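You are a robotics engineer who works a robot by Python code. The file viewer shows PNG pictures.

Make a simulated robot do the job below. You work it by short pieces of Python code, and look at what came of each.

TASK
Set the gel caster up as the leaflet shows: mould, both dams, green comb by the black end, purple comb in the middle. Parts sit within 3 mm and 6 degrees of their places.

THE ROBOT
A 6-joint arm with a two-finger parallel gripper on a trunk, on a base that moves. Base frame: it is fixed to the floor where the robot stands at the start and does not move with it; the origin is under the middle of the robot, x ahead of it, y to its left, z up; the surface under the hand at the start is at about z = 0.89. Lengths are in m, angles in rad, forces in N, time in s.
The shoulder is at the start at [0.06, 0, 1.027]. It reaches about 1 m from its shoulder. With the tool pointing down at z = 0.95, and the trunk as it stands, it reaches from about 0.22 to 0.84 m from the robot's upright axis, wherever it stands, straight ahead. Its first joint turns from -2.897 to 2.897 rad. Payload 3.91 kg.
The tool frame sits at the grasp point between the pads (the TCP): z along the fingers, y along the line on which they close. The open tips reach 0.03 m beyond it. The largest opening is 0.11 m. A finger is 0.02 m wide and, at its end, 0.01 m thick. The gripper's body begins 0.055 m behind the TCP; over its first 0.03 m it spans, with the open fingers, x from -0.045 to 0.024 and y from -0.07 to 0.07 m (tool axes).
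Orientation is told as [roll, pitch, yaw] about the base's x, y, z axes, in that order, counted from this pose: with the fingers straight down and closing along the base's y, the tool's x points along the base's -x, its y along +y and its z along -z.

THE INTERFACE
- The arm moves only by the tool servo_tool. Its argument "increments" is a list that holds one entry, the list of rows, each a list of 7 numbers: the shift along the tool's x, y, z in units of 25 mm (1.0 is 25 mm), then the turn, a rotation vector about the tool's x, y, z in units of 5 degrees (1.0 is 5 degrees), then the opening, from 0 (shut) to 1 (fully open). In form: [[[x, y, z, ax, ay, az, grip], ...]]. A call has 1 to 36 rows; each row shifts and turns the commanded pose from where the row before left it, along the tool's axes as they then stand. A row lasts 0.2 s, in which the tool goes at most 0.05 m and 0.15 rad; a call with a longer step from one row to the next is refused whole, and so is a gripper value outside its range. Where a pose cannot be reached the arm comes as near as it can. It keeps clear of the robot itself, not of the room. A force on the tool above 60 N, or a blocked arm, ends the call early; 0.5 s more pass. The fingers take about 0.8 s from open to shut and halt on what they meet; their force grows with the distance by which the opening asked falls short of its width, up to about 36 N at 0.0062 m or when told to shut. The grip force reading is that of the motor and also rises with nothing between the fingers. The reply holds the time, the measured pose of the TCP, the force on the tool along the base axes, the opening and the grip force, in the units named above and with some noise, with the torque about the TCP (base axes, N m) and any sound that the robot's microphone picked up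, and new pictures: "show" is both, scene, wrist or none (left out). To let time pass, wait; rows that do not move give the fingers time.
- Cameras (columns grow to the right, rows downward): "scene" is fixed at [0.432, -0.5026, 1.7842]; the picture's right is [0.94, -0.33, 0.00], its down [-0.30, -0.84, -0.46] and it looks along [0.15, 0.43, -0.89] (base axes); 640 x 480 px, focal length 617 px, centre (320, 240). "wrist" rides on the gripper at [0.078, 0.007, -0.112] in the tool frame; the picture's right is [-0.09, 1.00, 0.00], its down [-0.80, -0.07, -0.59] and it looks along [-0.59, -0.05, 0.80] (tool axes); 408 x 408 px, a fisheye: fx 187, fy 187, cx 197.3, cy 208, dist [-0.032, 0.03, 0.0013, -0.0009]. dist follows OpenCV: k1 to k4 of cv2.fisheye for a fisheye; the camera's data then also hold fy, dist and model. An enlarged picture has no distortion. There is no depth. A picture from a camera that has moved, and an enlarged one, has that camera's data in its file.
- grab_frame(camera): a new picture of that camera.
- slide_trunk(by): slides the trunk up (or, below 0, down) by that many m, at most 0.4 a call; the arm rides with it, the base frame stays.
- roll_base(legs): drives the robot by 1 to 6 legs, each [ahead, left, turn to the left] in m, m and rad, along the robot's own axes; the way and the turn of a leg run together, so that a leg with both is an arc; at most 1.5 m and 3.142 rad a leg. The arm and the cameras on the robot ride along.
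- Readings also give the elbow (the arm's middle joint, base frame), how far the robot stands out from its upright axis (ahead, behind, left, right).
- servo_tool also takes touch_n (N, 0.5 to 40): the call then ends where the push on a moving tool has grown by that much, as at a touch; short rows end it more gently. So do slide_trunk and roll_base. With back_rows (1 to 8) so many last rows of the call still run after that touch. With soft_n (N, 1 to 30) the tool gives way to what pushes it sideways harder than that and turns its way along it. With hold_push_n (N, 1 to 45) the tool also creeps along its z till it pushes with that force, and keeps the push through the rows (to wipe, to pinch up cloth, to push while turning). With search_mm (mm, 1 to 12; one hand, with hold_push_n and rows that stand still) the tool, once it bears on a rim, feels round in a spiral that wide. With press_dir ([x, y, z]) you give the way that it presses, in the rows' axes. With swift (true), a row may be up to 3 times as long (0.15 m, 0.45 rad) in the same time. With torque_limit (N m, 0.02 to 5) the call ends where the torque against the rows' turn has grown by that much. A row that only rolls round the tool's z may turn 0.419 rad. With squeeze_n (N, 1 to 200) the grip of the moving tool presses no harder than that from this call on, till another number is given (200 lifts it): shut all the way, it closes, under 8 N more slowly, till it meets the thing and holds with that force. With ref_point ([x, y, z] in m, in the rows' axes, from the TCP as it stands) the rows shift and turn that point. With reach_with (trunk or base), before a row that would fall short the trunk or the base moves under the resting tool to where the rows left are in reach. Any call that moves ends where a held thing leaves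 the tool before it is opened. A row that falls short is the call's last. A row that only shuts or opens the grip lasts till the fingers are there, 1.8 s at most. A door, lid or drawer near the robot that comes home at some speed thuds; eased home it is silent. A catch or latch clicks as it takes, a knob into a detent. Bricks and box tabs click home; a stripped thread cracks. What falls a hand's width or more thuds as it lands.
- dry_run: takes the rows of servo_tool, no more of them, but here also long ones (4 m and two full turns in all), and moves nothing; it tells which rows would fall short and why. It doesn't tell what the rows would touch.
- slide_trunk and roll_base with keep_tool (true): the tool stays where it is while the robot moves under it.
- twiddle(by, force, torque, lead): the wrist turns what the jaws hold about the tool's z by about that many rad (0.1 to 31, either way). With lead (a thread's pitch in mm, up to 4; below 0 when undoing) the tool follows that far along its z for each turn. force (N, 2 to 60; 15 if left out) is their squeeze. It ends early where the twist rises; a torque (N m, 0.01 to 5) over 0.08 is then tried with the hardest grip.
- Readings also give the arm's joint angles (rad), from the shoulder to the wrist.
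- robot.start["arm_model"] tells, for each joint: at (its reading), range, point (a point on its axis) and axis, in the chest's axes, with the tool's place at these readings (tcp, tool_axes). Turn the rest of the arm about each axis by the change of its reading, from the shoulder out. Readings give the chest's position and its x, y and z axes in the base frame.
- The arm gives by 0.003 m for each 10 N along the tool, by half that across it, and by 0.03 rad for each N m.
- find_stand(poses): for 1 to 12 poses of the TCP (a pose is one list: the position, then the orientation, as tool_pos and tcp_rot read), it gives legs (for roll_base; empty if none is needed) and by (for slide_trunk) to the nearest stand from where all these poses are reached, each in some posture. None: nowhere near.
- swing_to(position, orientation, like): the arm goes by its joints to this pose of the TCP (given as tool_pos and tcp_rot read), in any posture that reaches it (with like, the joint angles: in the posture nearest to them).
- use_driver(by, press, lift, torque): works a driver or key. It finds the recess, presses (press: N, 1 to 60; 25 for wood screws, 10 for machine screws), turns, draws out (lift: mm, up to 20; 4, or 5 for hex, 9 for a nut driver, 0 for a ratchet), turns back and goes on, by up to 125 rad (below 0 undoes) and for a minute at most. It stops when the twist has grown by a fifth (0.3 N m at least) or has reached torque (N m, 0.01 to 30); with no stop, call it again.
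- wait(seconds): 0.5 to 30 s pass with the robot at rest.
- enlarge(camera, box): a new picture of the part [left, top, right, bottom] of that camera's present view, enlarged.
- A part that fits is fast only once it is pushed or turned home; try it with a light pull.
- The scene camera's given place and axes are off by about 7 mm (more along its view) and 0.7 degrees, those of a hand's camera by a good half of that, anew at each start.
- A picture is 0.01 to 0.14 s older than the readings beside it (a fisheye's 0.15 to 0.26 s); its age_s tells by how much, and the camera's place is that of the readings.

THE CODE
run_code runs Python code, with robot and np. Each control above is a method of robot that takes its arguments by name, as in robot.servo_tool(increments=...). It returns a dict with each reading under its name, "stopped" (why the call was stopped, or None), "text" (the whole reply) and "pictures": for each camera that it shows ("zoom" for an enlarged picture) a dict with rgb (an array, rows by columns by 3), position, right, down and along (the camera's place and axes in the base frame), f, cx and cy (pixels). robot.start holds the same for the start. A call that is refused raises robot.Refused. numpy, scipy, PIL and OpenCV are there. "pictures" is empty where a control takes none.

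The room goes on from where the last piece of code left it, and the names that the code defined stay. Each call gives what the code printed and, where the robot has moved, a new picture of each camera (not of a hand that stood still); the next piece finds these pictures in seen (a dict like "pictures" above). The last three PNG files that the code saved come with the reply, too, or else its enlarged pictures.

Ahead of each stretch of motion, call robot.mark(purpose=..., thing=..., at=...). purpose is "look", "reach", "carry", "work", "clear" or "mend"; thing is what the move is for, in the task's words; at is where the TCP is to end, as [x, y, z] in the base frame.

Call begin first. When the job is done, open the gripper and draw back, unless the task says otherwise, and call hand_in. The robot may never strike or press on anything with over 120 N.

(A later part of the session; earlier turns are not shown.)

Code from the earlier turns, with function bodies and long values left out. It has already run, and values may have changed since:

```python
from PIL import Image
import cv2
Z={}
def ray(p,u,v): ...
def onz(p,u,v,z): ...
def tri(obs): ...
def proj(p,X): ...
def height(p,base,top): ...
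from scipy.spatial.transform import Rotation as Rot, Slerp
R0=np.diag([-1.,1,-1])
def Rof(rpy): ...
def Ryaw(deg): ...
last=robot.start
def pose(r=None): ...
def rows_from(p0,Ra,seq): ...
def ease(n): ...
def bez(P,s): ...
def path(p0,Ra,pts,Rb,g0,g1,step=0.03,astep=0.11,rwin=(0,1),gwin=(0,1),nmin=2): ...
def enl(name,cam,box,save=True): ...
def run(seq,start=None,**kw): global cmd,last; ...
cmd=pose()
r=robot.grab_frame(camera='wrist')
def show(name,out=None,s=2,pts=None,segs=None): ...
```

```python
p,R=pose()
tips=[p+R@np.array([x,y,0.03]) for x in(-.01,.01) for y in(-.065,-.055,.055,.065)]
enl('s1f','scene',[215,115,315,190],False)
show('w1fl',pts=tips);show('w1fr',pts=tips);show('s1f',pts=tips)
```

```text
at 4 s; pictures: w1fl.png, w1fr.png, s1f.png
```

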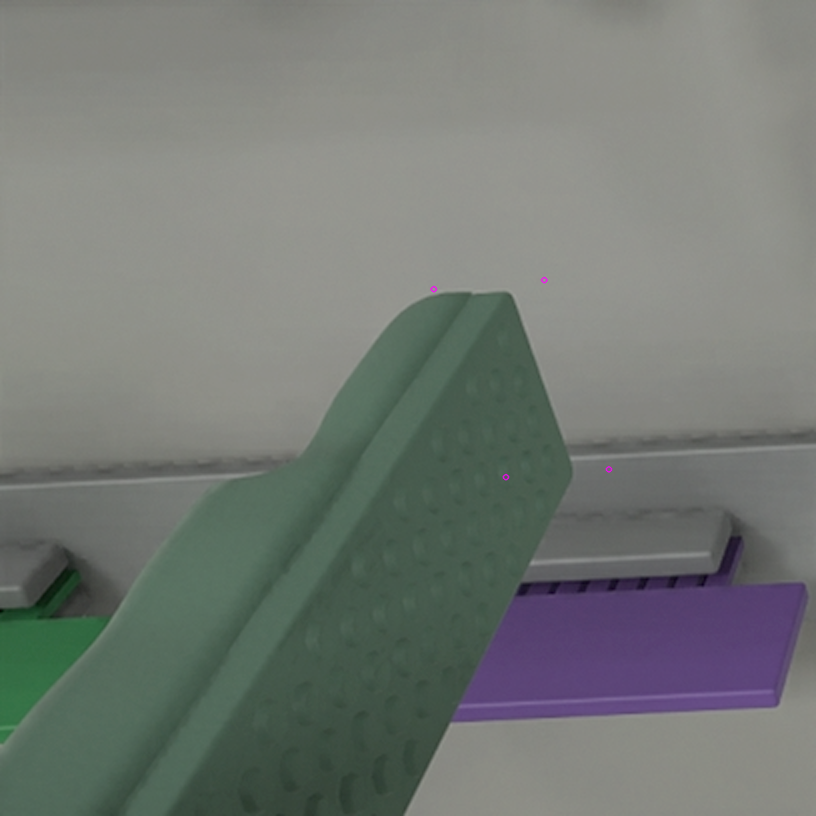

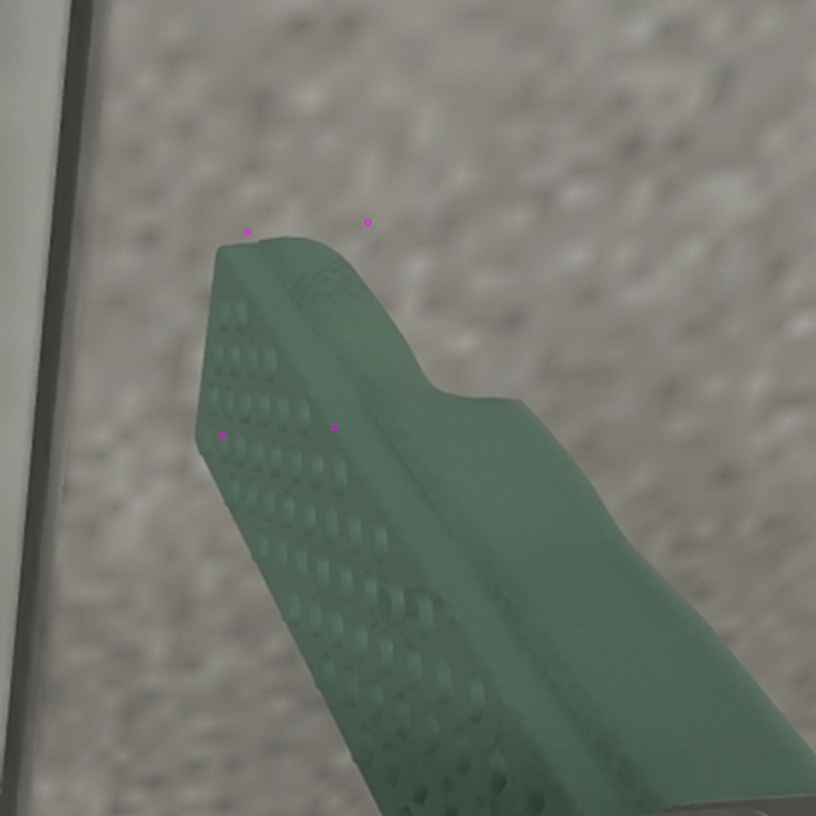

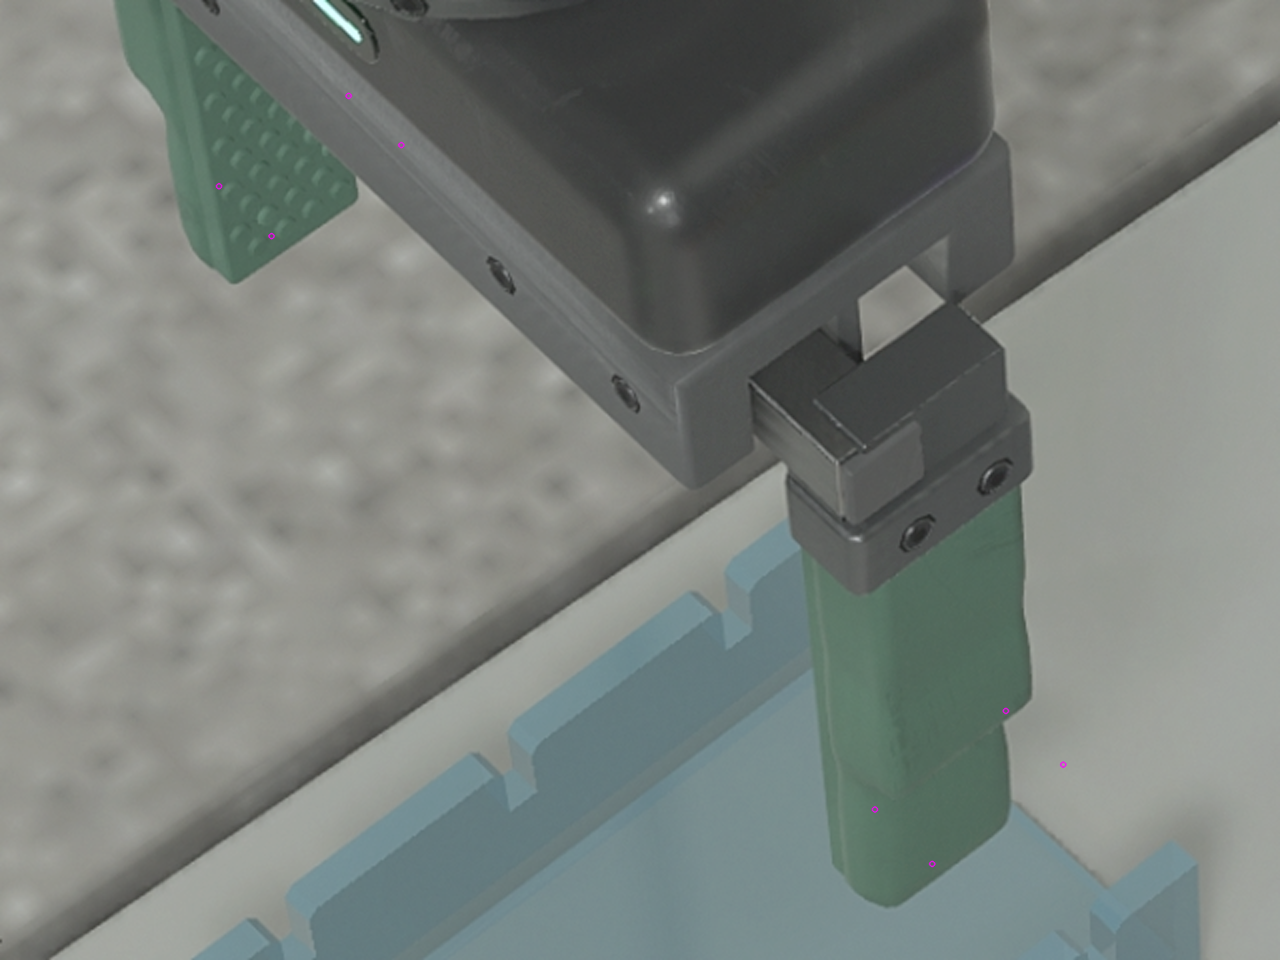

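```python
from scipy.optimize import least_squares
for k in ['w0a','w0b']:
    Z[k].update(tcp=np.array(robot.start['tool_pos']),rot=np.array(robot.start['tcp_rot']),cam='wrist')
for k in Z: Z[k].setdefault('cam','scene')
Z['f0']['cam']='wrist'
PAR={} # name:(init,sigma)
for i in range(3):
    PAR[f'st{i}']=(0,.007 if i<2 else .012);PAR[f'sr{i}']=(0,.012);PAR[f'wt{i}']=(0,.004);PAR[f'wr{i}']=(0,.007)
PAR.update(T=(.89,.02),mx=(.535,.05),my=(.04,.05),ma=(.4,.2),mL=(.109,.01),mW=(.076,.01),mH=(.032,.01),mt=(.005,.003),
  cx=(.535,.05),cy=(-.151,.05),ca=(.361,.2),cL=(.157,.02),cW=(.099,.02),cH=(.034,.02),cF=(.008,.01),fx=(.01,.001),fz=(.03,.0007))
def vid(p): return tuple(np.round(p['position'],4))
def corr(p,v):
    q=dict(p);A=np.stack([p['right'],p['down'],p['along']],1);c='s' if p['cam']=='scene' else 'w'
    pos=np.array(p['position'])+A@np.array([v[f'{c}t{i}'] for i in range(3)])
    A2=A@Rot.from_rotvec([v[f'{c}r{i}'] for i in range(3)]).as_matrix()
    q.update(position=pos,right=A2[:,0],down=A2[:,1],along=A2[:,2]);return q
def loc(v,o,x,y,z):
    a=v[o+'a'];return np.array([v[o+'x']+x*np.cos(a)-y*np.sin(a),v[o+'y']+x*np.sin(a)+y*np.cos(a),v['T']+z])
Mt=lambda sx,sy:(lambda v,p:loc(v,'m',sx*v['mL']/2,sy*v['mW']/2,v['mH']))
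Mi=lambda sx,sy:(lambda v,p:loc(v,'m',sx*v['mL']/2,sy*(v['mW']/2-v['mt']),v['mH']))
Mb=lambda sx,sy:(lambda v,p:loc(v,'m',sx*v['mL']/2,sy*v['mW']/2,0))
Ct=lambda sx,sy:(lambda v,p:loc(v,'c',sx*v['cW']/2,sy*v['cL']/2,v['cH']))
Cb=lambda sx,sy:(lambda v,p:loc(v,'c',sx*v['cW']/2,sy*v['cL']/2,v['cF']))
def Ft(sx,sy,w=.1103):
    f=lambda v,p:p['tcp']+Rof(p['rot'])@np.array([sx*v['fx'],sy*w/2,v['fz']])
    f.tool=True;return f
OBS=[]
def ob(name,s,lst,sig=1.0):
    for f,u,w in lst: OBS.append((name,f,u/s,w/s,sig))
ob('w1m',2,[(Mt(-1,-1),120,181),(Mt(1,-1),242,790),(Mt(1,1),632,756),(Mt(-1,1),627,122),(Mi(-1,-1),154,177),(Mi(1,-1),267,788),(Mi(1,1),607,757),(Mi(-1,1),595,125)],.7)
ob('mould',1,[(Mt(-1,-1),263,402),(Mt(1,-1),546,183),(Mt(1,1),375,24),(Mt(-1,1),93,234),(Mb(-1,-1),272,455),(Mb(1,-1),549,238)],1.5)
ob('cA',1,[(Ct(-1,1),64,335),(Ct(1,1),461,39)],1.5)
ob('cB',1,[(Ct(-1,-1),142,392),(Ct(1,-1),499,98),(Cb(-1,-1),143,428),(Cb(1,-1),495,135)],1.5)
ob('w1cb',2,[(Ct(-1,1),393,149),(Ct(1,1),584,759),(Cb(-1,1),456,169),(Cb(1,1),619,732)],.8)
ob('w1cr',2,[(Ct(-1,-1),268,534),(Ct(1,-1),434,765)],.8)
ob('w1fl',2,[(Ft(1,-1),512,291),(Ft(-1,-1),574,474)],1.5)
ob('w1fr',2,[(Ft(1,1),217,246),(Ft(-1,1),195,441)],1.5)
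ob('s1f',2,[(Ft(1,1),232,286),(Ft(-1,1),358,199),(Ft(1,-1),833,865)],2)
ob('w0a',1,[(Ct(-1,-1),97,227),(Mt(-1,-1),264,198),(Mt(1,-1),339,268)],1.5)
V={k:a for k,(a,b) in PAR.items()}
def solve(verbose=True):
    global V,SD
    views=sorted({vid(Z[o[0]]) for o in OBS if Z[o[0]]['cam']=='wrist'})
    names=list(PAR);x0=np.array([PAR[k][0] for k in names]+[0]*6*len(views),float)
    sg=np.array([PAR[k][1] for k in names]+[.0004,.0004,.0004,.0015,.0015,.0015]*len(views))
    def res(y,full=False):
        x=x0+y*sg;v=dict(zip(names,x));e=x[len(names):].reshape(-1,6);out=[];cache={}
        for n,f,u,w,s in OBS:
            p=Z[n]
            if n not in cache: cache[n]=corr(p,v)
            X=f(v,p)
            if p['cam']=='wrist' and not getattr(f,'tool',False):
                d=e[views.index(vid(p))];X=X+d[:3]+np.cross(d[3:],X-p['tcp'])
            out.append((proj(cache[n],X)[0]-(u,w))/(1 if full else s))
        if full: return out,v,e
        return np.r_[np.ravel(out),y]
    s=least_squares(res,np.zeros(len(x0)))
    out,V,e=res(s.x,True);SD=dict(zip(names,np.sqrt(np.diag(np.linalg.inv(s.jac.T@s.jac)))*sg))
    if verbose:
        print(' '.join(f'{k}={V[k]*1000:.1f}({SD[k]*1000:.1f})' for k in names))
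        print('views',e*1000)
        d={}
        for o,r_ in zip(OBS,out): d.setdefault(o[0],[]).append(np.round(r_,1).tolist())
        for k in d: print(k,d[k])
solve()
print(np.degrees([V['ma'],V['ca']]))
```

```text
st0=7.7(3.5) sr0=2.9(3.6) wt0=2.0(0.5) wr0=4.0(3.1) st1=-3.8(3.3) sr1=-2.7(3.9) wt1=-0.1(0.7) wr1=4.7(2.5) st2=1.0(4.4) sr2=-2.3(2.7) wt2=0.2(0.7) wr2=-0.2(1.9) T=893.0(1.7) mx=540.9(0.5) my=43.4(0.5) ma=410.6(2.7) mL=108.6(0.6) mW=77.0(0.4) mH=30.6(0.8) mt=4.9(0.2) cx=541.2(0.7) cy=-147.8(0.8) ca=370.3(2.9) cL=157.8(0.8) cW=98.8(0.5) cH=35.0(0.9) cF=12.5(1.0) fx=9.6(0.1) fz=30.0(0.7)
views [[ 0.0093  0.0586 -0.0306  0.2579  0.0209 -0.0698]
 [-0.0358 -0.2137 -0.0766 -0.5512 -0.3737  0.3312]]
w1m [[0.3, -0.7], [0.5, -0.0], [0.3, -0.1], [0.1, 0.5], [-0.8, -0.5], [0.3, -0.1], [0.1, 0.5], [-0.4, 0.8]]
mould [[0.4, 1.1], [0.6, -0.2], [-1.1, 0.5], [-0.8, -0.1], [0.9, -0.4], [-0.6, 0.2]]
cA [[-0.4, 0.2], [1.2, -0.8]]
cB [[0.2, 0.8], [1.0, -0.3], [0.2, -1.6], [-1.8, 1.5]]
w1cb [[-0.1, 0.0], [0.8, 0.5], [-0.5, -0.1], [0.1, -0.7]]
w1cr [[0.1, 0.1], [-0.3, -0.4]]
w1fl [[-0.4, 0.3], [0.6, 0.1]]
w1fr [[-0.1, -0.6], [-0.3, -0.2]]
s1f [[0.1, -0.0], [-0.2, -0.3], [0.1, -0.9]]
w0a [[0.6, 0.6], [-0.6, -0.9], [-1.1, 0.7]]
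[23.5248 21.2158]
at 4 s; pictures: none, as the robot has not moved
```

```python
def C(n): return corr(Z[n],V)
def toloc(o,X):
    a=V[o+'a'];d=np.array(X)-np.array([V[o+'x'],V[o+'y'],V['T']])
    return np.array([d[0]*np.cos(a)+d[1]*np.sin(a),-d[0]*np.sin(a)+d[1]*np.cos(a),d[2]])
def onloc(n,s,u,w,o,ax,val):
    O,d=ray(C(n),u/s,w/s);a=toloc(o,O);b=toloc(o,O+d)-a
    return (a+b*(val-a[ax])/b[ax])*1000
print('rail',onloc('w1cb',2,533,748,'c',0,V['cW']/2),onloc('w1cb',2,0,778,'c',0,V['cW']/2),onloc('cA',1,502,108,'c',0,V['cW']/2),onloc('cA',1,108,403,'c',0,-V['cW']/2))
G=1.0
def go(pts,R,g=None,kw={},**pk):
    global G
    st=pose();g=G if g is None else g
    seq=path(*st,pts,R,G,g,**pk);G=g
    return run(seq,start=st,**kw)
go([(V['mx'],V['my'],0.972)],Ryaw(np.degrees(V['ma'])),0.87)
enl('w2m','wrist',[130,112,258,240],False);show('w2m')
enl('w2c','wrist',[50,70,130,165],False);show('w2c')
```

```text
rail [49.4135 61.9489 22.6396] [ 49.4135 -65.6125  20.7987] [49.4135 67.2208 22.1317] [-49.4135  66.9307  23.476 ]
t: 5.2
tool_pos: [0.5406, 0.0474, 0.9703]
tcp_rot: [0.004, 0.004, 0.408]
wrist_force: [-0.7, 0.0, -0.9]
wrist_torque: [-0.02, 0.03, 0.01]
grip_width: 0.095
grasp_force: 0.1
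joint angles: [-0.23, 0.597, 0.0, 1.536, 0.002, 1.012, -0.18]
elbow: [0.2597, 0.0452, 1.4114]
joints allow a turn about the tool's z of: [3.142, -2.793]
trunk travel left (down, up): [-0.442, 0.098]
robot x, y, heading: [-0.0013, 0.0009, -0.002]
stands out: [0.589, 0.28, 0.28, 0.28]
chest position: [0.001, 0.0, 1.0262]
chest axes: [[1.0, 0.0, -0.0011], [0.0, 1.0, -0.0003], [0.0011, 0.0003, 1.0]]
err mm [-0.3286  4.0451 -1.7   ] deg [ 0.119   0.3015 -0.1486]
at 5 s; pictures: scene, wrist, w2m.png, w2c.png
```

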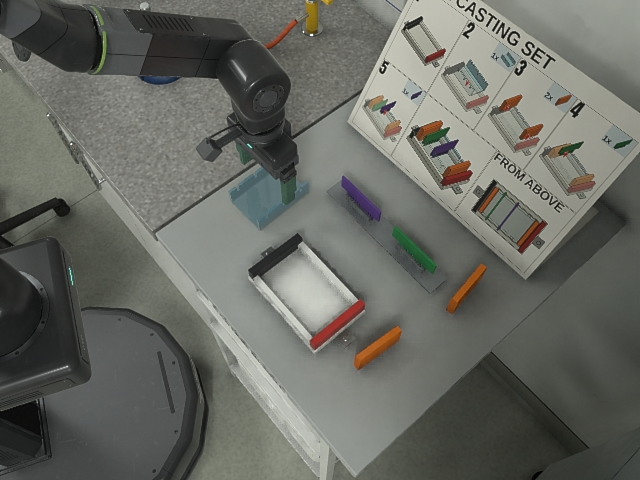

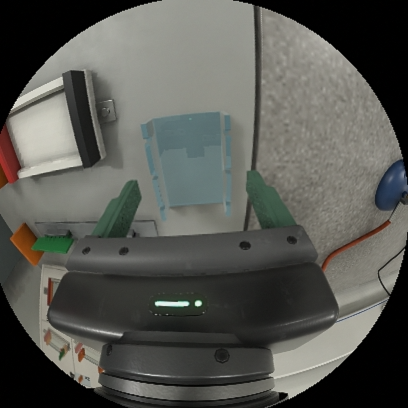

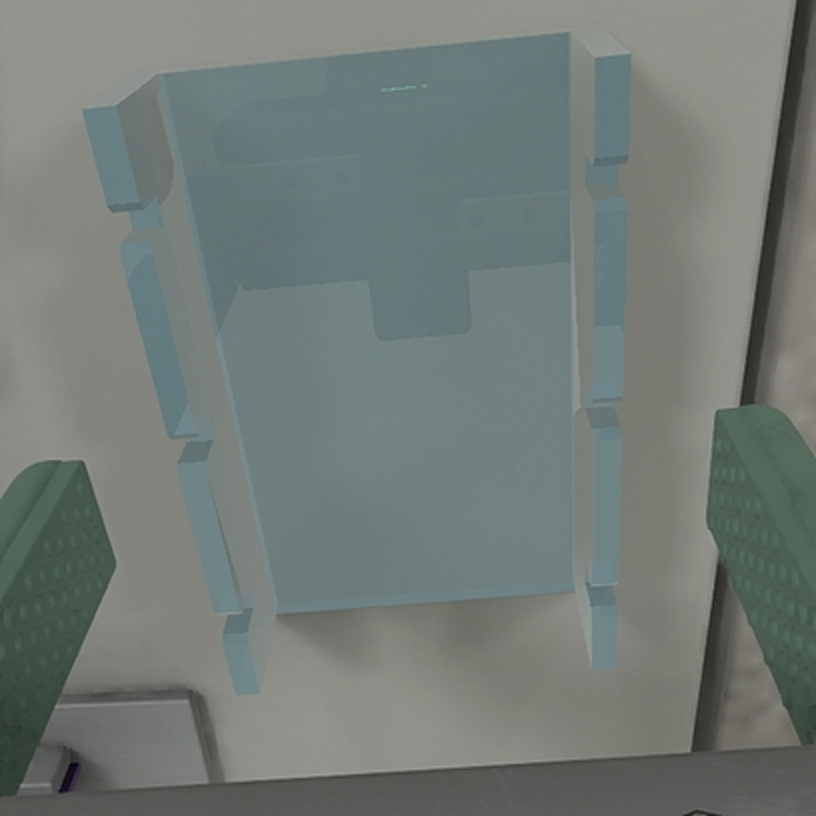

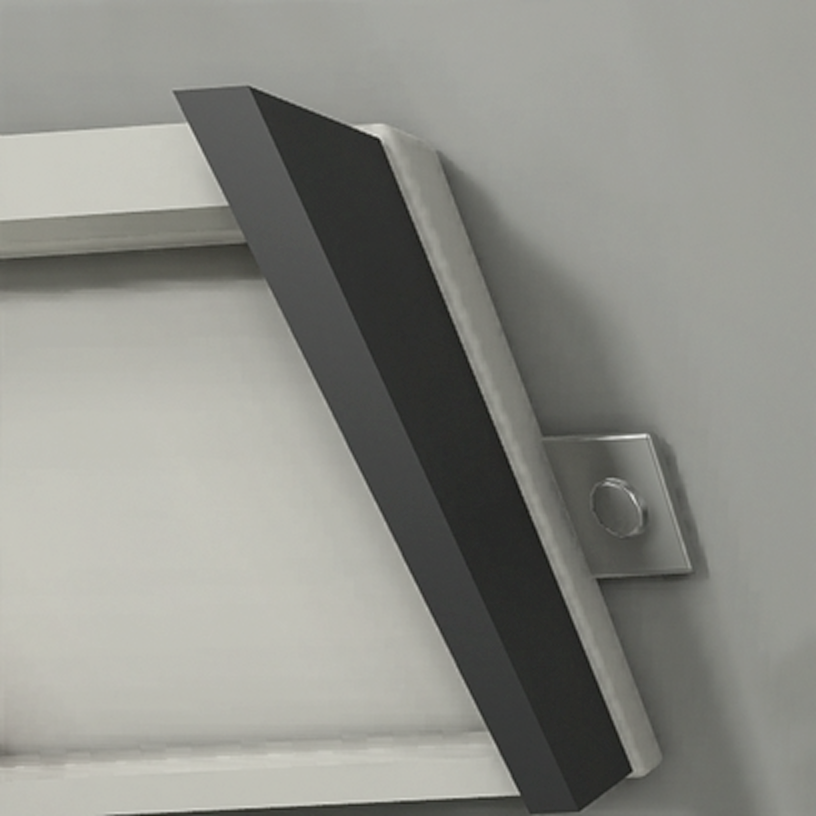

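```python
AM=robot.start['arm_model']
def fk(r):
    q=np.array(r['joint angles']);M=np.eye(4)
    for i in range(7):
        ax=np.array(AM['axis'][i])
        if np.linalg.norm(ax)<.5: continue
        Rm=Rot.from_rotvec(ax/np.linalg.norm(ax)*(q[i]-AM['at'][i])).as_matrix();pt=np.array(AM['point'][i])
        A=np.eye(4);A[:3,:3]=Rm;A[:3,3]=pt-Rm@pt;M=M@A
    p=M[:3,:3]@AM['tcp']+M[:3,3]
    Cx=np.array(r['chest axes']).T
    return np.array(r['chest position'])+Cx@p
print(fk(robot.start),robot.start['tool_pos'])
print(fk(last),last['tool_pos'],last['joint angles'])
for i in range(3):
    r=robot.wait(seconds=0.5);print(r['tool_pos'],r['tcp_rot'],fk(r),r['joint angles'],r['wrist_force'])
n='w2m'
for f,u,w in [(Mt(-1,-1),82,110),(Mt(1,-1),235,695),(Mt(1,1),616,667),(Mt(-1,1),631,53)]:
    print(onz(C(n),u/2,w/2,V['T']+V['mH'])-f(V,None))
```

```text
[0.5047 0.3202 1.1973] [0.5048, 0.3217, 1.1964]
[0.54   0.0447 0.9707] [0.5406, 0.0474, 0.9703] [-0.23, 0.597, 0.0, 1.536, 0.002, 1.012, -0.18]
[0.5404, 0.0471, 0.9706] [0.004, 0.004, 0.408] [0.5401 0.0443 0.9716] [-0.229, 0.595, 0.0, 1.536, 0.002, 1.012, -0.18] [-0.3, 0.2, 0.0]
[0.5403, 0.047, 0.9706] [0.004, 0.004, 0.408] [0.54   0.0443 0.9716] [-0.229, 0.595, 0.0, 1.536, 0.002, 1.012, -0.18] [-0.4, 0.0, -0.4]
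[0.5403, 0.047, 0.9706] [0.004, 0.004, 0.408] [0.54   0.0443 0.9716] [-0.229, 0.595, 0.0, 1.536, 0.002, 1.012, -0.18] [0.3, -0.5, -0.1]
[ 0.0012 -0.0007  0.    ]
[ 0.0002 -0.0011  0.    ]
[ 0.0003 -0.0016  0.    ]
[ 0.0011 -0.0011  0.    ]
at 7 s; pictures: scene, wrist
```

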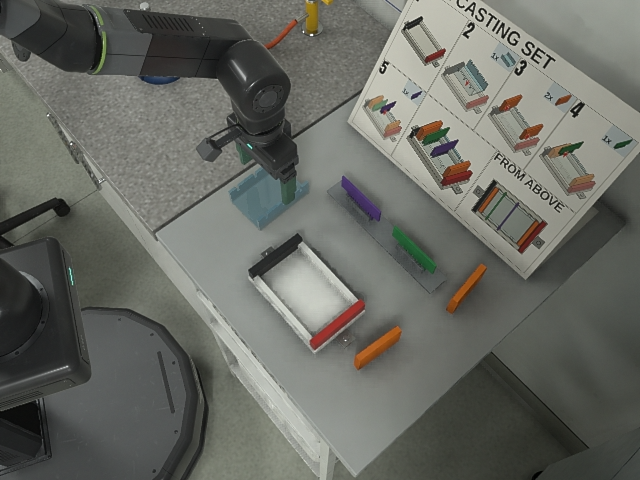

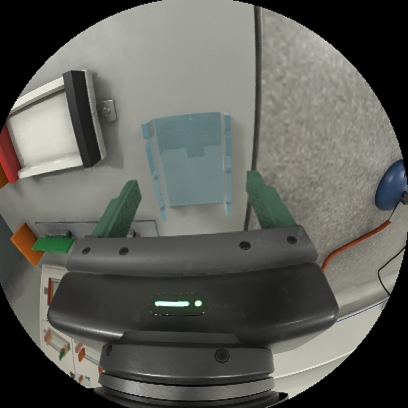

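```python
last=r
ob('w2m',2,[(Mt(-1,-1),82,110),(Mt(1,-1),235,695),(Mt(1,1),616,667),(Mt(-1,1),631,53),(Mi(-1,-1),117,106),(Mi(1,-1),260,693),(Mi(1,1),591,668),(Mi(-1,1),595,56)],.7)
ob('w2m',2,[(Ft(1,-1,.095),83,460),(Ft(-1,-1,.095),117,567),(Ft(1,1,.095),716,410),(Ft(-1,1,.095),706,522)],1.2)
ob('w2c',2,[(Ct(-1,1),248,85),(Ct(1,1),579,812),(Cb(-1,1),380,139),(Cb(1,1),632,772)],.8)
solve()
print(np.degrees([V['ma'],V['ca']]))
print('notch tops')
for q in [(108,207),(121,247),(169,436),(178,462),(215,613),(222,635),(628,157),(627,196),(623,397),(622,427),(618,583),(617,606)]:
    print(onloc('w2m',2,*q,'m',2,V['mH']))
print('rail tops')
for q in [(188,124),(228,205),(0,220),(520,796),(498,741)]: print(onloc('w2c',2,*q,'c',2,.0225))
print('rail bottom',onloc('w2c',2,246,243,'c',2,V['cF']),onloc('w2c',2,491,731,'c',2,.0205))
print('wall top inner',onloc('w2c',2,173,91,'c',2,V['cH']),onloc('w2c',2,529,814,'c',2,V['cH']))
print('floor corner',onloc('cA',1,463,165,'c',2,V['cF']),onloc('cA',1,163,390,'c',2,V['cF']))
```

```text
st0=6.3(3.3) sr0=2.1(3.2) wt0=3.6(0.4) wr0=2.9(2.5) st1=-4.1(3.0) sr1=-0.8(3.6) wt1=-0.6(0.6) wr1=3.3(2.2) st2=-2.4(3.9) sr2=-1.7(2.4) wt2=0.5(0.6) wr2=0.3(1.6) T=891.0(1.4) mx=541.3(0.4) my=44.2(0.3) ma=409.8(2.3) mL=109.1(0.5) mW=77.4(0.4) mH=30.8(0.8) mt=5.0(0.1) cx=541.4(0.6) cy=-147.9(0.7) ca=369.3(2.6) cL=158.5(0.7) cW=99.4(0.5) cH=35.3(0.8) cF=11.9(0.9) fx=9.7(0.1) fz=30.0(0.7)
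views [[-0.0234 -0.0108  0.0295 -0.354   0.1181 -0.2906]
 [-0.4087  0.2021  0.2829 -0.4275  0.0016  0.2051]
 [ 0.5582 -0.4061 -0.4283 -0.1044 -0.4686  0.192 ]]
w1m [[0.0, -0.6], [0.4, -0.2], [0.3, -0.2], [0.0, 0.6], [-1.0, -0.3], [0.2, -0.3], [0.0, 0.4], [-0.6, 1.0]]
mould [[0.8, 1.2], [0.6, -0.1], [-1.4, 0.4], [-0.7, -0.3], [1.1, -0.5], [-0.8, 0.3]]
cA [[-0.1, 0.0], [1.5, -1.0]]
cB [[0.4, 0.5], [0.9, -0.7], [0.2, -1.0], [-2.2, 2.3]]
w1cb [[-0.4, -0.1], [0.7, 0.6], [0.2, -0.0], [0.6, -1.2]]
w1cr [[0.3, 0.1], [-0.1, -0.4]]
w1fl [[-8.6, 2.3], [-6.9, 2.2]]
w1fr [[-7.6, 0.9], [-7.2, 1.6]]
s1f [[-0.1, 0.3], [-0.4, 0.0], [-0.5, -1.5]]
w0a [[0.9, 0.4], [-0.1, -0.9], [-0.6, 0.6]]
w2m [[0.2, -0.8], [0.5, -0.1], [0.3, 0.1], [-0.1, 0.2], [-0.1, -0.5], [0.1, 0.0], [0.4, 0.5], [-0.1, 0.5], [10.0, -1.7], [9.2, -2.4], [7.2, -1.9], [7.0, -1.8]]
w2c [[0.3, 0.3], [-0.3, 0.1], [-0.7, -0.4], [0.1, 0.2]]
[23.4822 21.1593]
notch tops
[-40.8382 -39.2375  30.7926]
[-34.9465 -38.8553  30.7926]
[ -3.3061 -39.0684  30.7926]
[  1.6823 -38.6881  30.7926]
[ 34.0138 -39.1195  30.7926]
[ 39.3387 -38.8779  30.7926]
[-40.885   37.9571  30.7926]
[-35.4689  37.9423  30.7926]
[-3.4276 38.0468 30.7926]
[ 2.039  37.9962 30.7926]
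[34.1476 37.9252 30.7926]
[39.4706 37.835  30.7926]
rail tops
[-49.3451  58.9273  22.5   ]
[-41.0484  58.9349  22.5   ]
[-41.0914  23.665   22.5   ]
[50.4437 59.0509 22.5   ]
[38.6489 60.1074 22.5   ]
rail bottom [-38.7483  50.7191  11.8705] [37.1009 58.1591 20.5   ]
wall top inner [-49.1407  68.818   35.2672] [49.8233 68.793  35.2672]
floor corner [38.6883 67.0186 11.8705] [-37.4954  67.2834  11.8705]
at 7 s; pictures: none, as the robot has not moved
```

```python
Z['wn']=dict(seen['wrist'],tcp=np.array(last['tool_pos']),rot=np.array(last['tcp_rot']),cam='wrist')
for n in ['w0a','w1m','w2m','wn']:
    p=Z[n];R=Rof(p['rot'])
    print(n,p['position'],R.T@(p['position']-p['tcp']),R.T@p['right'],R.T@p['along'],p['f'],p['cx'],p['cy'])
enl('w2fl','wrist',[100,160,168,228],False);enl('w2fr','wrist',[225,155,293,223],False)
p,R=pose()
tips=[p+R@np.array([x,y,0.03]) for x in(-.01,.01) for y in(-.0475,.0475)]
show('w2fl',pts=tips);show('w2fr',pts=tips);show('w2m',pts=tips)
```

```text
w0a [0.4285 0.3284 1.3086] [ 0.0762  0.0068 -0.1123] [-0.0881  0.9961  0.0007] [-0.5915 -0.0529  0.8046] 310.8 544.9 315.6
w1m [0.4601 0.0156 1.1626] [ 0.0777  0.0089 -0.1114] [-0.0893  0.996   0.0009] [-0.5921 -0.0538  0.804 ] 698.2 209.7 460.2
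w2m [0.4678 0.0208 1.0829] [ 0.0778  0.0049 -0.1123] [-0.0881  0.9961  0.001 ] [-0.5928 -0.0532  0.8036] 512.9 215.4 310.9
wn [0.4675 0.0204 1.0832] [ 0.0778  0.0049 -0.1123] [-0.0882  0.996   0.001 ] [-0.5928 -0.0534  0.8035] 187.0 197.3 208.0
at 7 s; pictures: w2fl.png, w2fr.png, w2m.png
```

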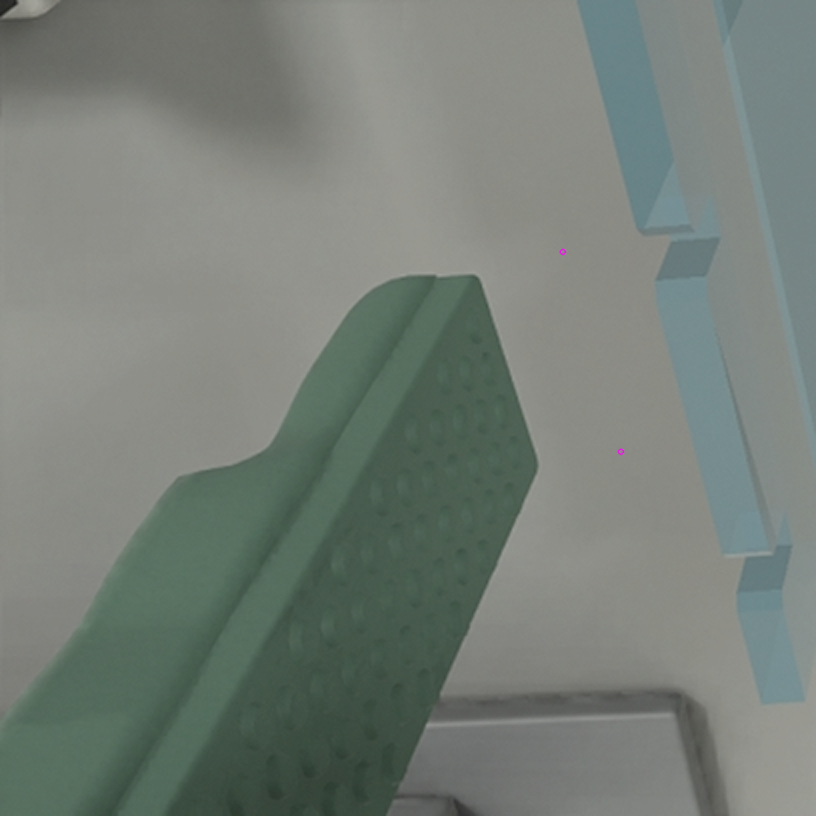

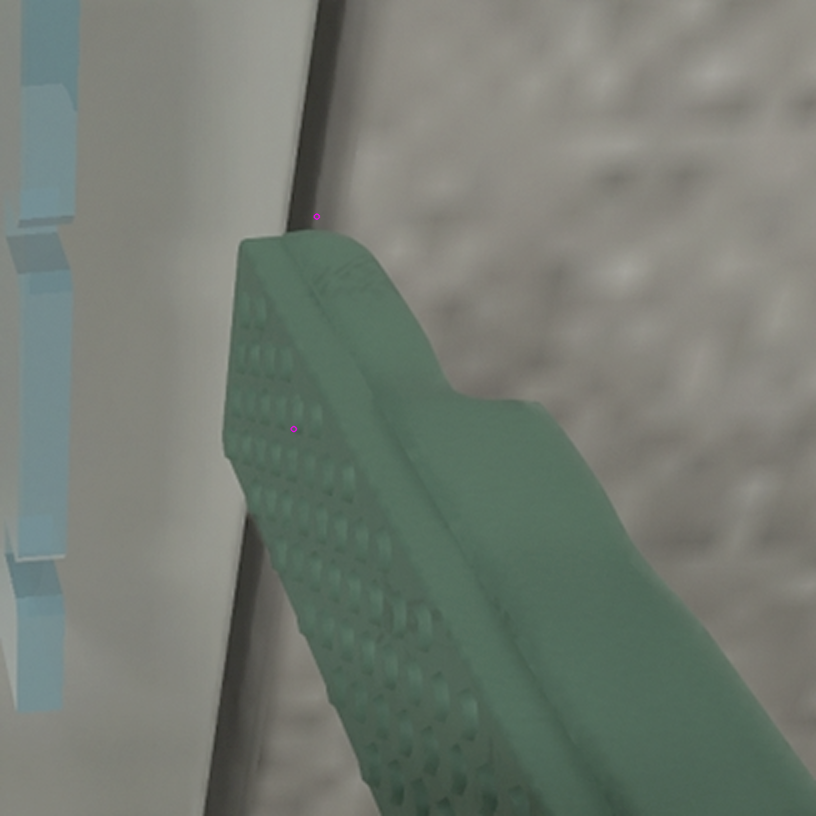

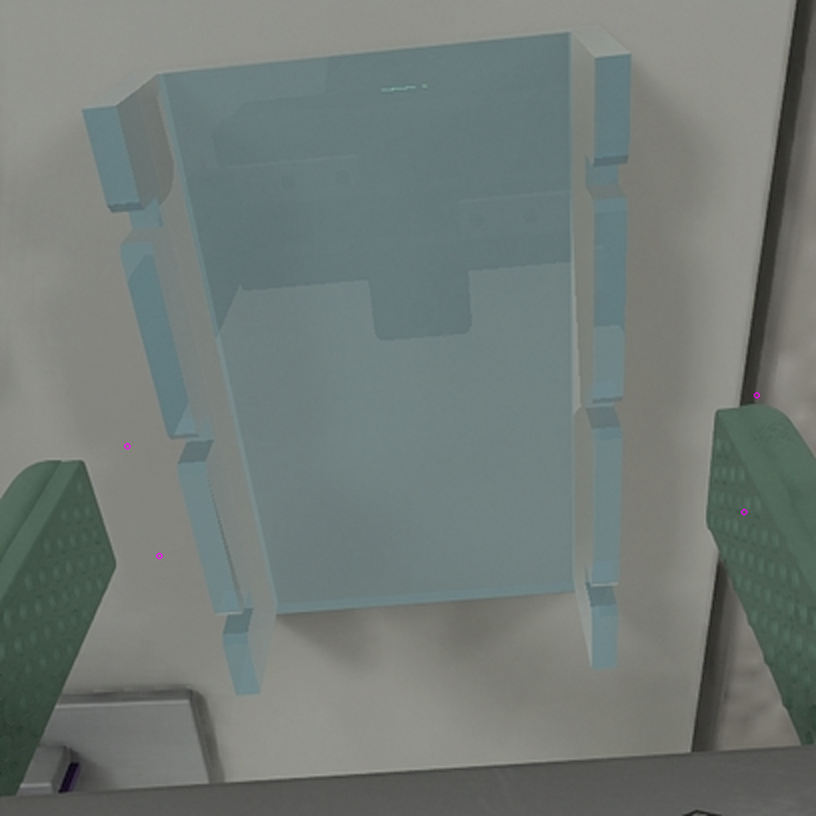

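```python
CT=[]
def addct(p,rot,tcp):
    R=Rof(rot);A=np.stack([p['right'],p['down'],p['along']],1);CT.append((R.T@A,R.T@(p['position']-tcp)))
for n in ['w0a','w1m','w2m']: addct(Z[n],Z[n]['rot'],Z[n]['tcp'])
ACT=Rot.from_matrix([c[0] for c in CT]).mean().as_matrix();TCT=np.array([.0778,.007,-.112])
def campose(p):
    A=Rot.from_matrix(np.stack([p['right'],p['down'],p['along']],1)).as_matrix();R=A@ACT.T
    return np.array(p['position'])-R@TCT,R
def rpy(R): return Rot.from_matrix(R@R0.T).as_euler('xyz')
def pose(r=None): return campose(robot.grab_frame(camera='wrist')['pictures']['wrist'])
for n,p in Z.items():
    if p['cam']=='wrist':
        a,R=campose(p);p['tcp']=a;p['rot']=rpy(R)
Z['s1f']['tcp']=Z['w1m']['tcp'];Z['s1f']['rot']=Z['w1m']['rot']
def enl(name,cam,box,save=False):
    p=robot.enlarge(camera=cam,box=[int(b) for b in box])['pictures']['zoom'];Z[name]=p
    a,R=campose(p) if cam=='wrist' else pose()
    p['tcp']=a;p['rot']=rpy(R);p['cam']=cam
    if save: Image.fromarray(p['rgb']).save(name+'.png')
    return p
for i in range(3): PAR[f'e{i}']=(0,.0003)
def Ft(sx,sy,w=.1103):
    f=lambda v,p:p['tcp']+Rof(p['rot'])@np.array([sx*v['fx']+v['e0'],sy*w/2+v['e1'],v['fz']+v['e2']])
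    f.tool=True;return f
OBS[:]=[o for o in OBS if not getattr(o[1],'tool',False)]
ob('w1fl',2,[(Ft(1,-1),512,291),(Ft(-1,-1),574,474)],1.5)
ob('w1fr',2,[(Ft(1,1),217,246),(Ft(-1,1),195,441)],1.5)
ob('s1f',2,[(Ft(1,1),232,286),(Ft(-1,1),358,199),(Ft(1,-1),833,865)],2)
ob('w2fl',2,[(Ft(1,-1,.0955),479,274),(Ft(-1,-1,.0955),540,467)],1.5)
ob('w2fr',2,[(Ft(1,1,.0955),240,239),(Ft(-1,1,.0955),222,445)],1.5)
solve();print(np.degrees([V['ma'],V['ca']]));p,R=pose();print(p,np.degrees(rpy(R)))
```

```text
st0=4.5(3.3) sr0=1.1(3.2) wt0=3.9(0.5) wr0=3.7(2.5) st1=-6.0(3.0) sr1=0.2(3.6) wt1=-0.6(0.6) wr1=4.3(2.2) st2=-0.8(3.9) sr2=-3.0(2.3) wt2=0.5(0.7) wr2=0.3(1.5) T=891.7(1.5) mx=540.8(0.5) my=44.8(0.5) ma=410.4(2.2) mL=108.8(0.5) mW=77.2(0.4) mH=30.6(0.8) mt=5.0(0.1) cx=540.9(0.6) cy=-146.7(0.8) ca=370.3(2.5) cL=158.1(0.7) cW=99.1(0.5) cH=35.1(0.8) cF=11.7(0.9) fx=9.7(0.1) fz=30.0(0.7) e0=0.0(0.3) e1=-0.0(0.3) e2=0.0(0.3)
views [[ 0.0232  0.0476 -0.0152  0.1324 -0.0422 -0.0068]
 [-0.3779  0.0351  0.2842 -0.527   0.027   0.2019]
 [-0.     -0.     -0.     -0.      0.      0.    ]
 [ 0.6748 -0.6135 -0.6013 -0.1691 -0.4504  0.2459]]
w1m [[0.1, -0.6], [0.4, -0.2], [0.3, -0.3], [0.0, 0.6], [-0.9, -0.3], [0.2, -0.3], [0.0, 0.4], [-0.6, 0.9]]
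mould [[1.0, 1.2], [0.6, 0.3], [-1.2, 0.7], [-0.4, -0.3], [1.2, -0.7], [-0.9, 0.4]]
cA [[0.4, 0.1], [1.5, -0.7]]
cB [[0.6, 0.4], [0.7, -0.5], [0.3, -1.2], [-2.5, 2.3]]
w1cb [[-0.4, -0.1], [0.8, 0.7], [0.2, -0.0], [0.6, -1.1]]
w1cr [[0.1, 0.2], [-0.1, -0.3]]
w0a [[0.6, 0.5], [-0.5, -1.0], [-1.1, 0.5]]
w2m [[0.2, -0.8], [0.5, 0.0], [0.4, 0.1], [-0.0, 0.1], [-0.0, -0.5], [0.1, 0.2], [0.4, 0.6], [-0.1, 0.4]]
w2c [[0.3, 0.1], [-0.3, 0.2], [-0.7, -0.4], [0.2, 0.3]]
w1fl [[-0.0, 0.3], [0.9, 0.2]]
w1fr [[-0.5, -0.4], [-0.7, 0.1]]
s1f [[-0.6, -0.7], [-0.8, -0.9], [-1.4, -1.5]]
w2fl [[-0.1, 0.1], [0.1, 0.1]]
w2fr [[-0.7, 0.0], [-0.2, -0.6]]
[23.516  21.2171]
[0.5412 0.0451 0.9709] [ 0.2151  0.1781 23.3902]
at 7 s; pictures: none, as the robot has not moved
```

```python
def run(seq,start=None,**kw):
    global last,cmd
    p0,Ra=start if start is not None else cmd
    r=robot.servo_tool(increments=[rows_from(p0,Ra,seq)],**kw)
    last=r;cmd=(np.array(seq[-1][0]),seq[-1][1])
    keep=[l for l in r['text'].split('\n') if not l.startswith(('elbow','trunk','robot x','stands','chest','joints allow'))]
    print(' | '.join(keep))
    p,R=pose();print('pose',p,np.degrees(rpy(R)),'err mm',np.round((p-cmd[0])*1000,1),'deg',np.round(np.degrees(Rot.from_matrix(R@cmd[1].T).as_rotvec()),2))
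    return r
st=pose();Rm=Ryaw(23.5);tg=np.array([0.5412,0.0444,0.9382])
seq=path(*st,[tg],Rm,G,G,step=0.015)+[(tg,Rm,0.0)];G=0.0
run(seq,start=st,squeeze_n=18)
enl('w3m','wrist',[118,112,270,250]);show('w3m')
```

```text
t: 8.9 | tool_pos: [0.5417, 0.0439, 0.9377] | tcp_rot: [-0.002, 0.003, 0.416] | wrist_force: [0.7, -0.1, 0.7] | wrist_torque: [-0.01, 0.01, -0.03] | grip_width: 0.0777 | grasp_force: 18.0 | joint angles: [-0.229, 0.644, 0.0, 1.569, -0.003, 0.927, -0.185]
pose [0.5392 0.0435 0.9385] [-0.0842  0.1267 23.8356] err mm [-2.  -0.9  0.3] deg [-0.13  0.08  0.34]
at 9 s; pictures: scene, wrist, w3m.png
```

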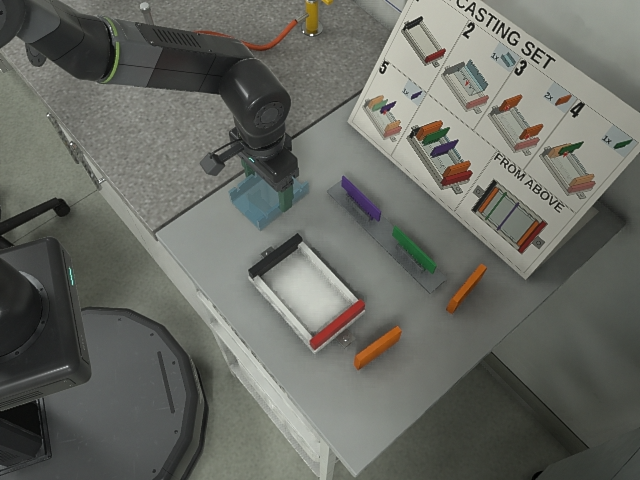

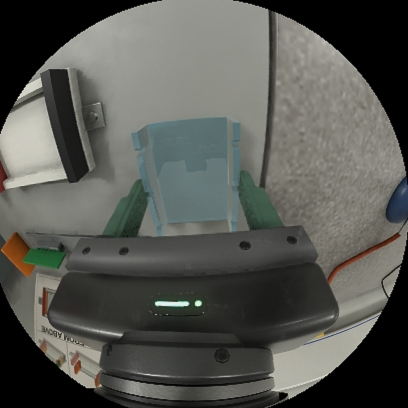

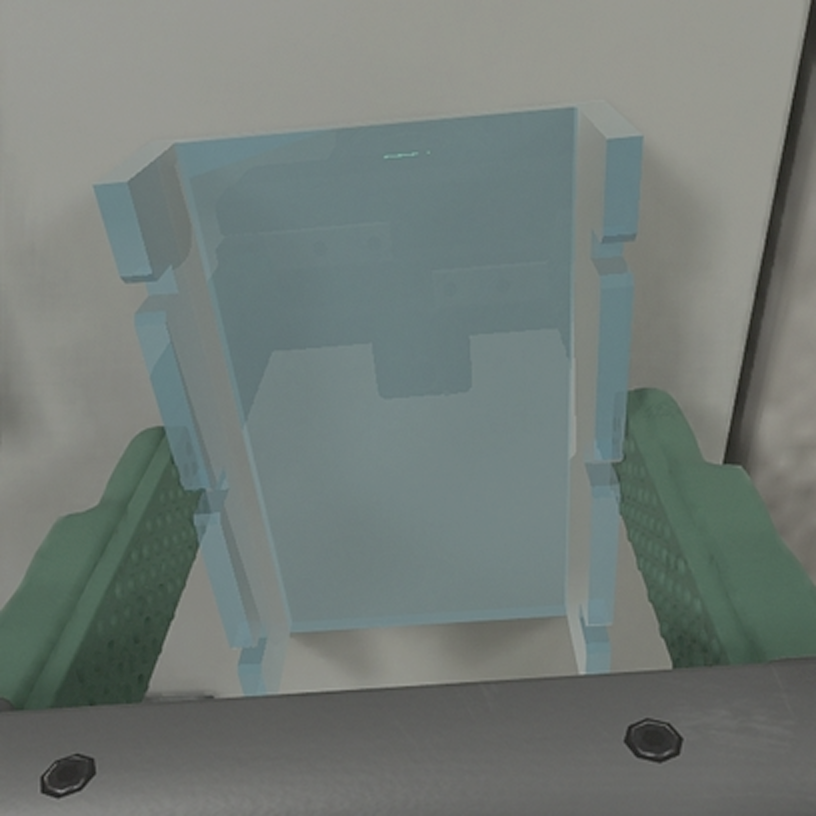

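```python
def ontool(n,s,u,w,ax,val):
    p=Z[n];R=Rof(p['rot']);O,d=ray(C(n),u/s,w/s);a=R.T@(O-p['tcp']);b=R.T@d
    return (a+b*(val-a[ax])/b[ax])*1000
zt=Z['w3m']['tcp'][2]-V['T']-V['mH'];print(zt)
for q in [(94,186),(643,136),(185,489),(193,515),(624,458),(620,485)]: print(ontool('w3m',2,*q,2,zt))
pG,RG=pose()
off=(ontool('w3m',2,94,186,2,zt)+ontool('w3m',2,643,136,2,zt))/2000-np.array([V['mL']/2,0,0]);print('mould centre in tool',off)
Rc=Ryaw(np.degrees(V['ca'])-90)
seat=np.array([V['cx'],V['cy'],pG[2]+V['cF']])-Rc@np.array([off[0],0,0]);print(seat)
robot.mark(purpose='carry',thing='mould',at=seat.tolist())
go([pG+[0,0,.085],pG+[0,-.02,.085],seat+[0,.02,.07],seat+[0,0,.07],seat+[0,0,.028]],Rc,rwin=(.12,.9),step=.035,astep=.135)
enl('w4','wrist',[105,85,285,250]);show('w4')
enl('s4','scene',[235,225,385,365]);show('s4')
```

```text
0.016207404265202584
[ 54.1404 -37.921   16.2074]
[53.8728 38.6408 16.2074]
[  4.2828 -37.8507  16.2074]
[ -1.1705 -37.8089  16.2074]
[ 3.7561 38.5829 16.2074]
[-1.6007 38.1565 16.2074]
mould centre in tool [-0.0004  0.0004  0.0162]
[ 0.5408 -0.1464  0.9502]
t: 13.5 | tool_pos: [0.5404, -0.1469, 0.9779] | tcp_rot: [0.004, 0.0, -1.206] | wrist_force: [-0.2, 0.0, -1.1] | wrist_torque: [-0.01, 0.0, -0.02] | grip_width: 0.0777 | grasp_force: 18.4 | joint angles: [0.169, 0.62, 0.0, 1.471, 0.003, 1.047, 1.037]
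pose [ 0.5416 -0.1474  0.9769] [  0.3124  -0.046  -69.0863] err mm [ 0.8 -1.1 -1.3] deg [ 0.07 -0.31 -0.3 ]
at 14 s; pictures: scene, wrist, w4.png, s4.png
```

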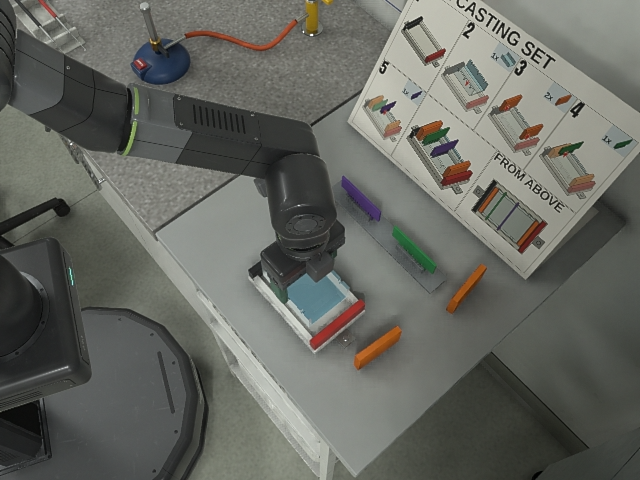

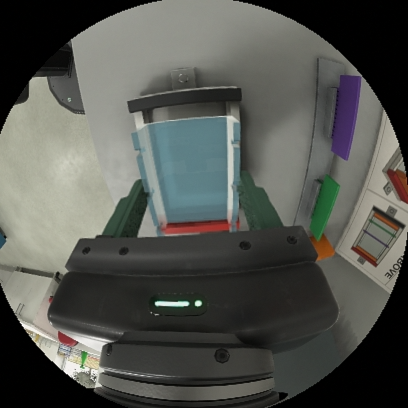

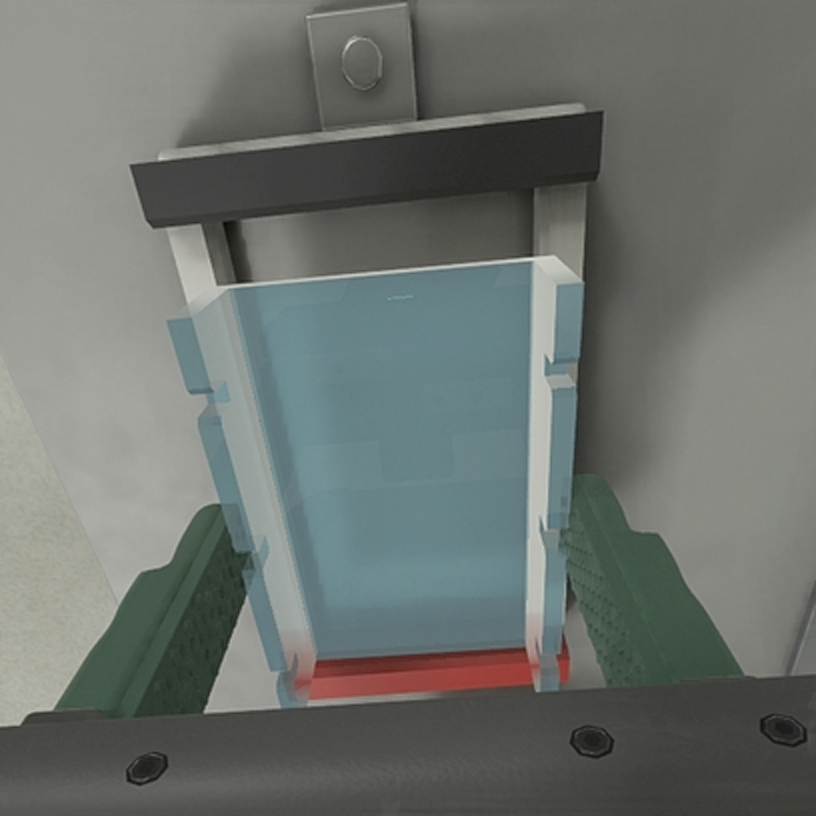

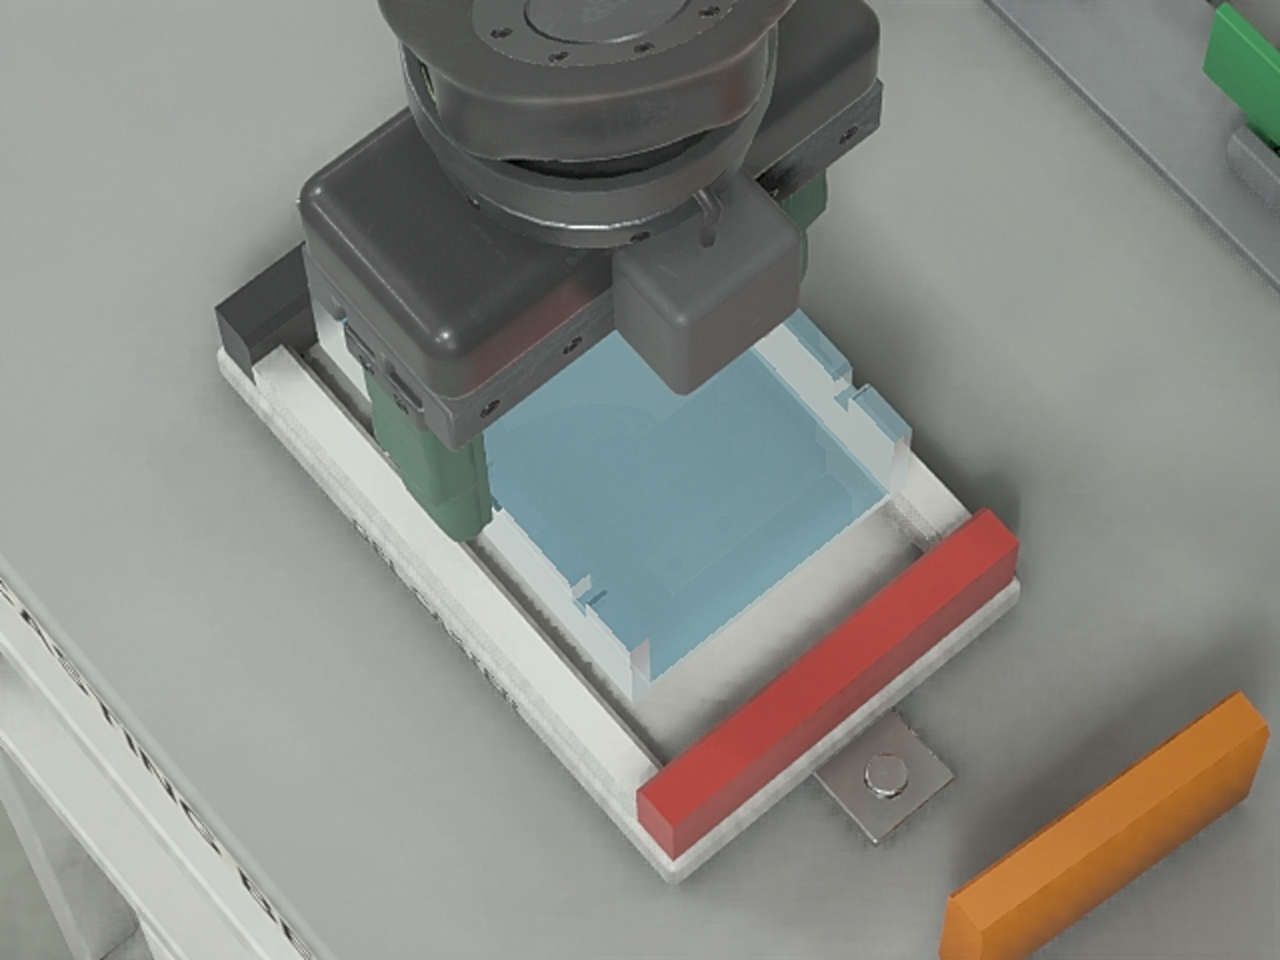

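```python
enl('w4a','wrist',[122,62,248,160]);show('w4a')
enl('w4b','wrist',[150,185,245,250]);show('w4b')
enl('w4c','wrist',[315,68,372,165]);show('w4c')
enl('w4d','wrist',[290,170,352,245]);
```

```text
at 14 s; pictures: w4a.png, w4b.png, w4c.png
```

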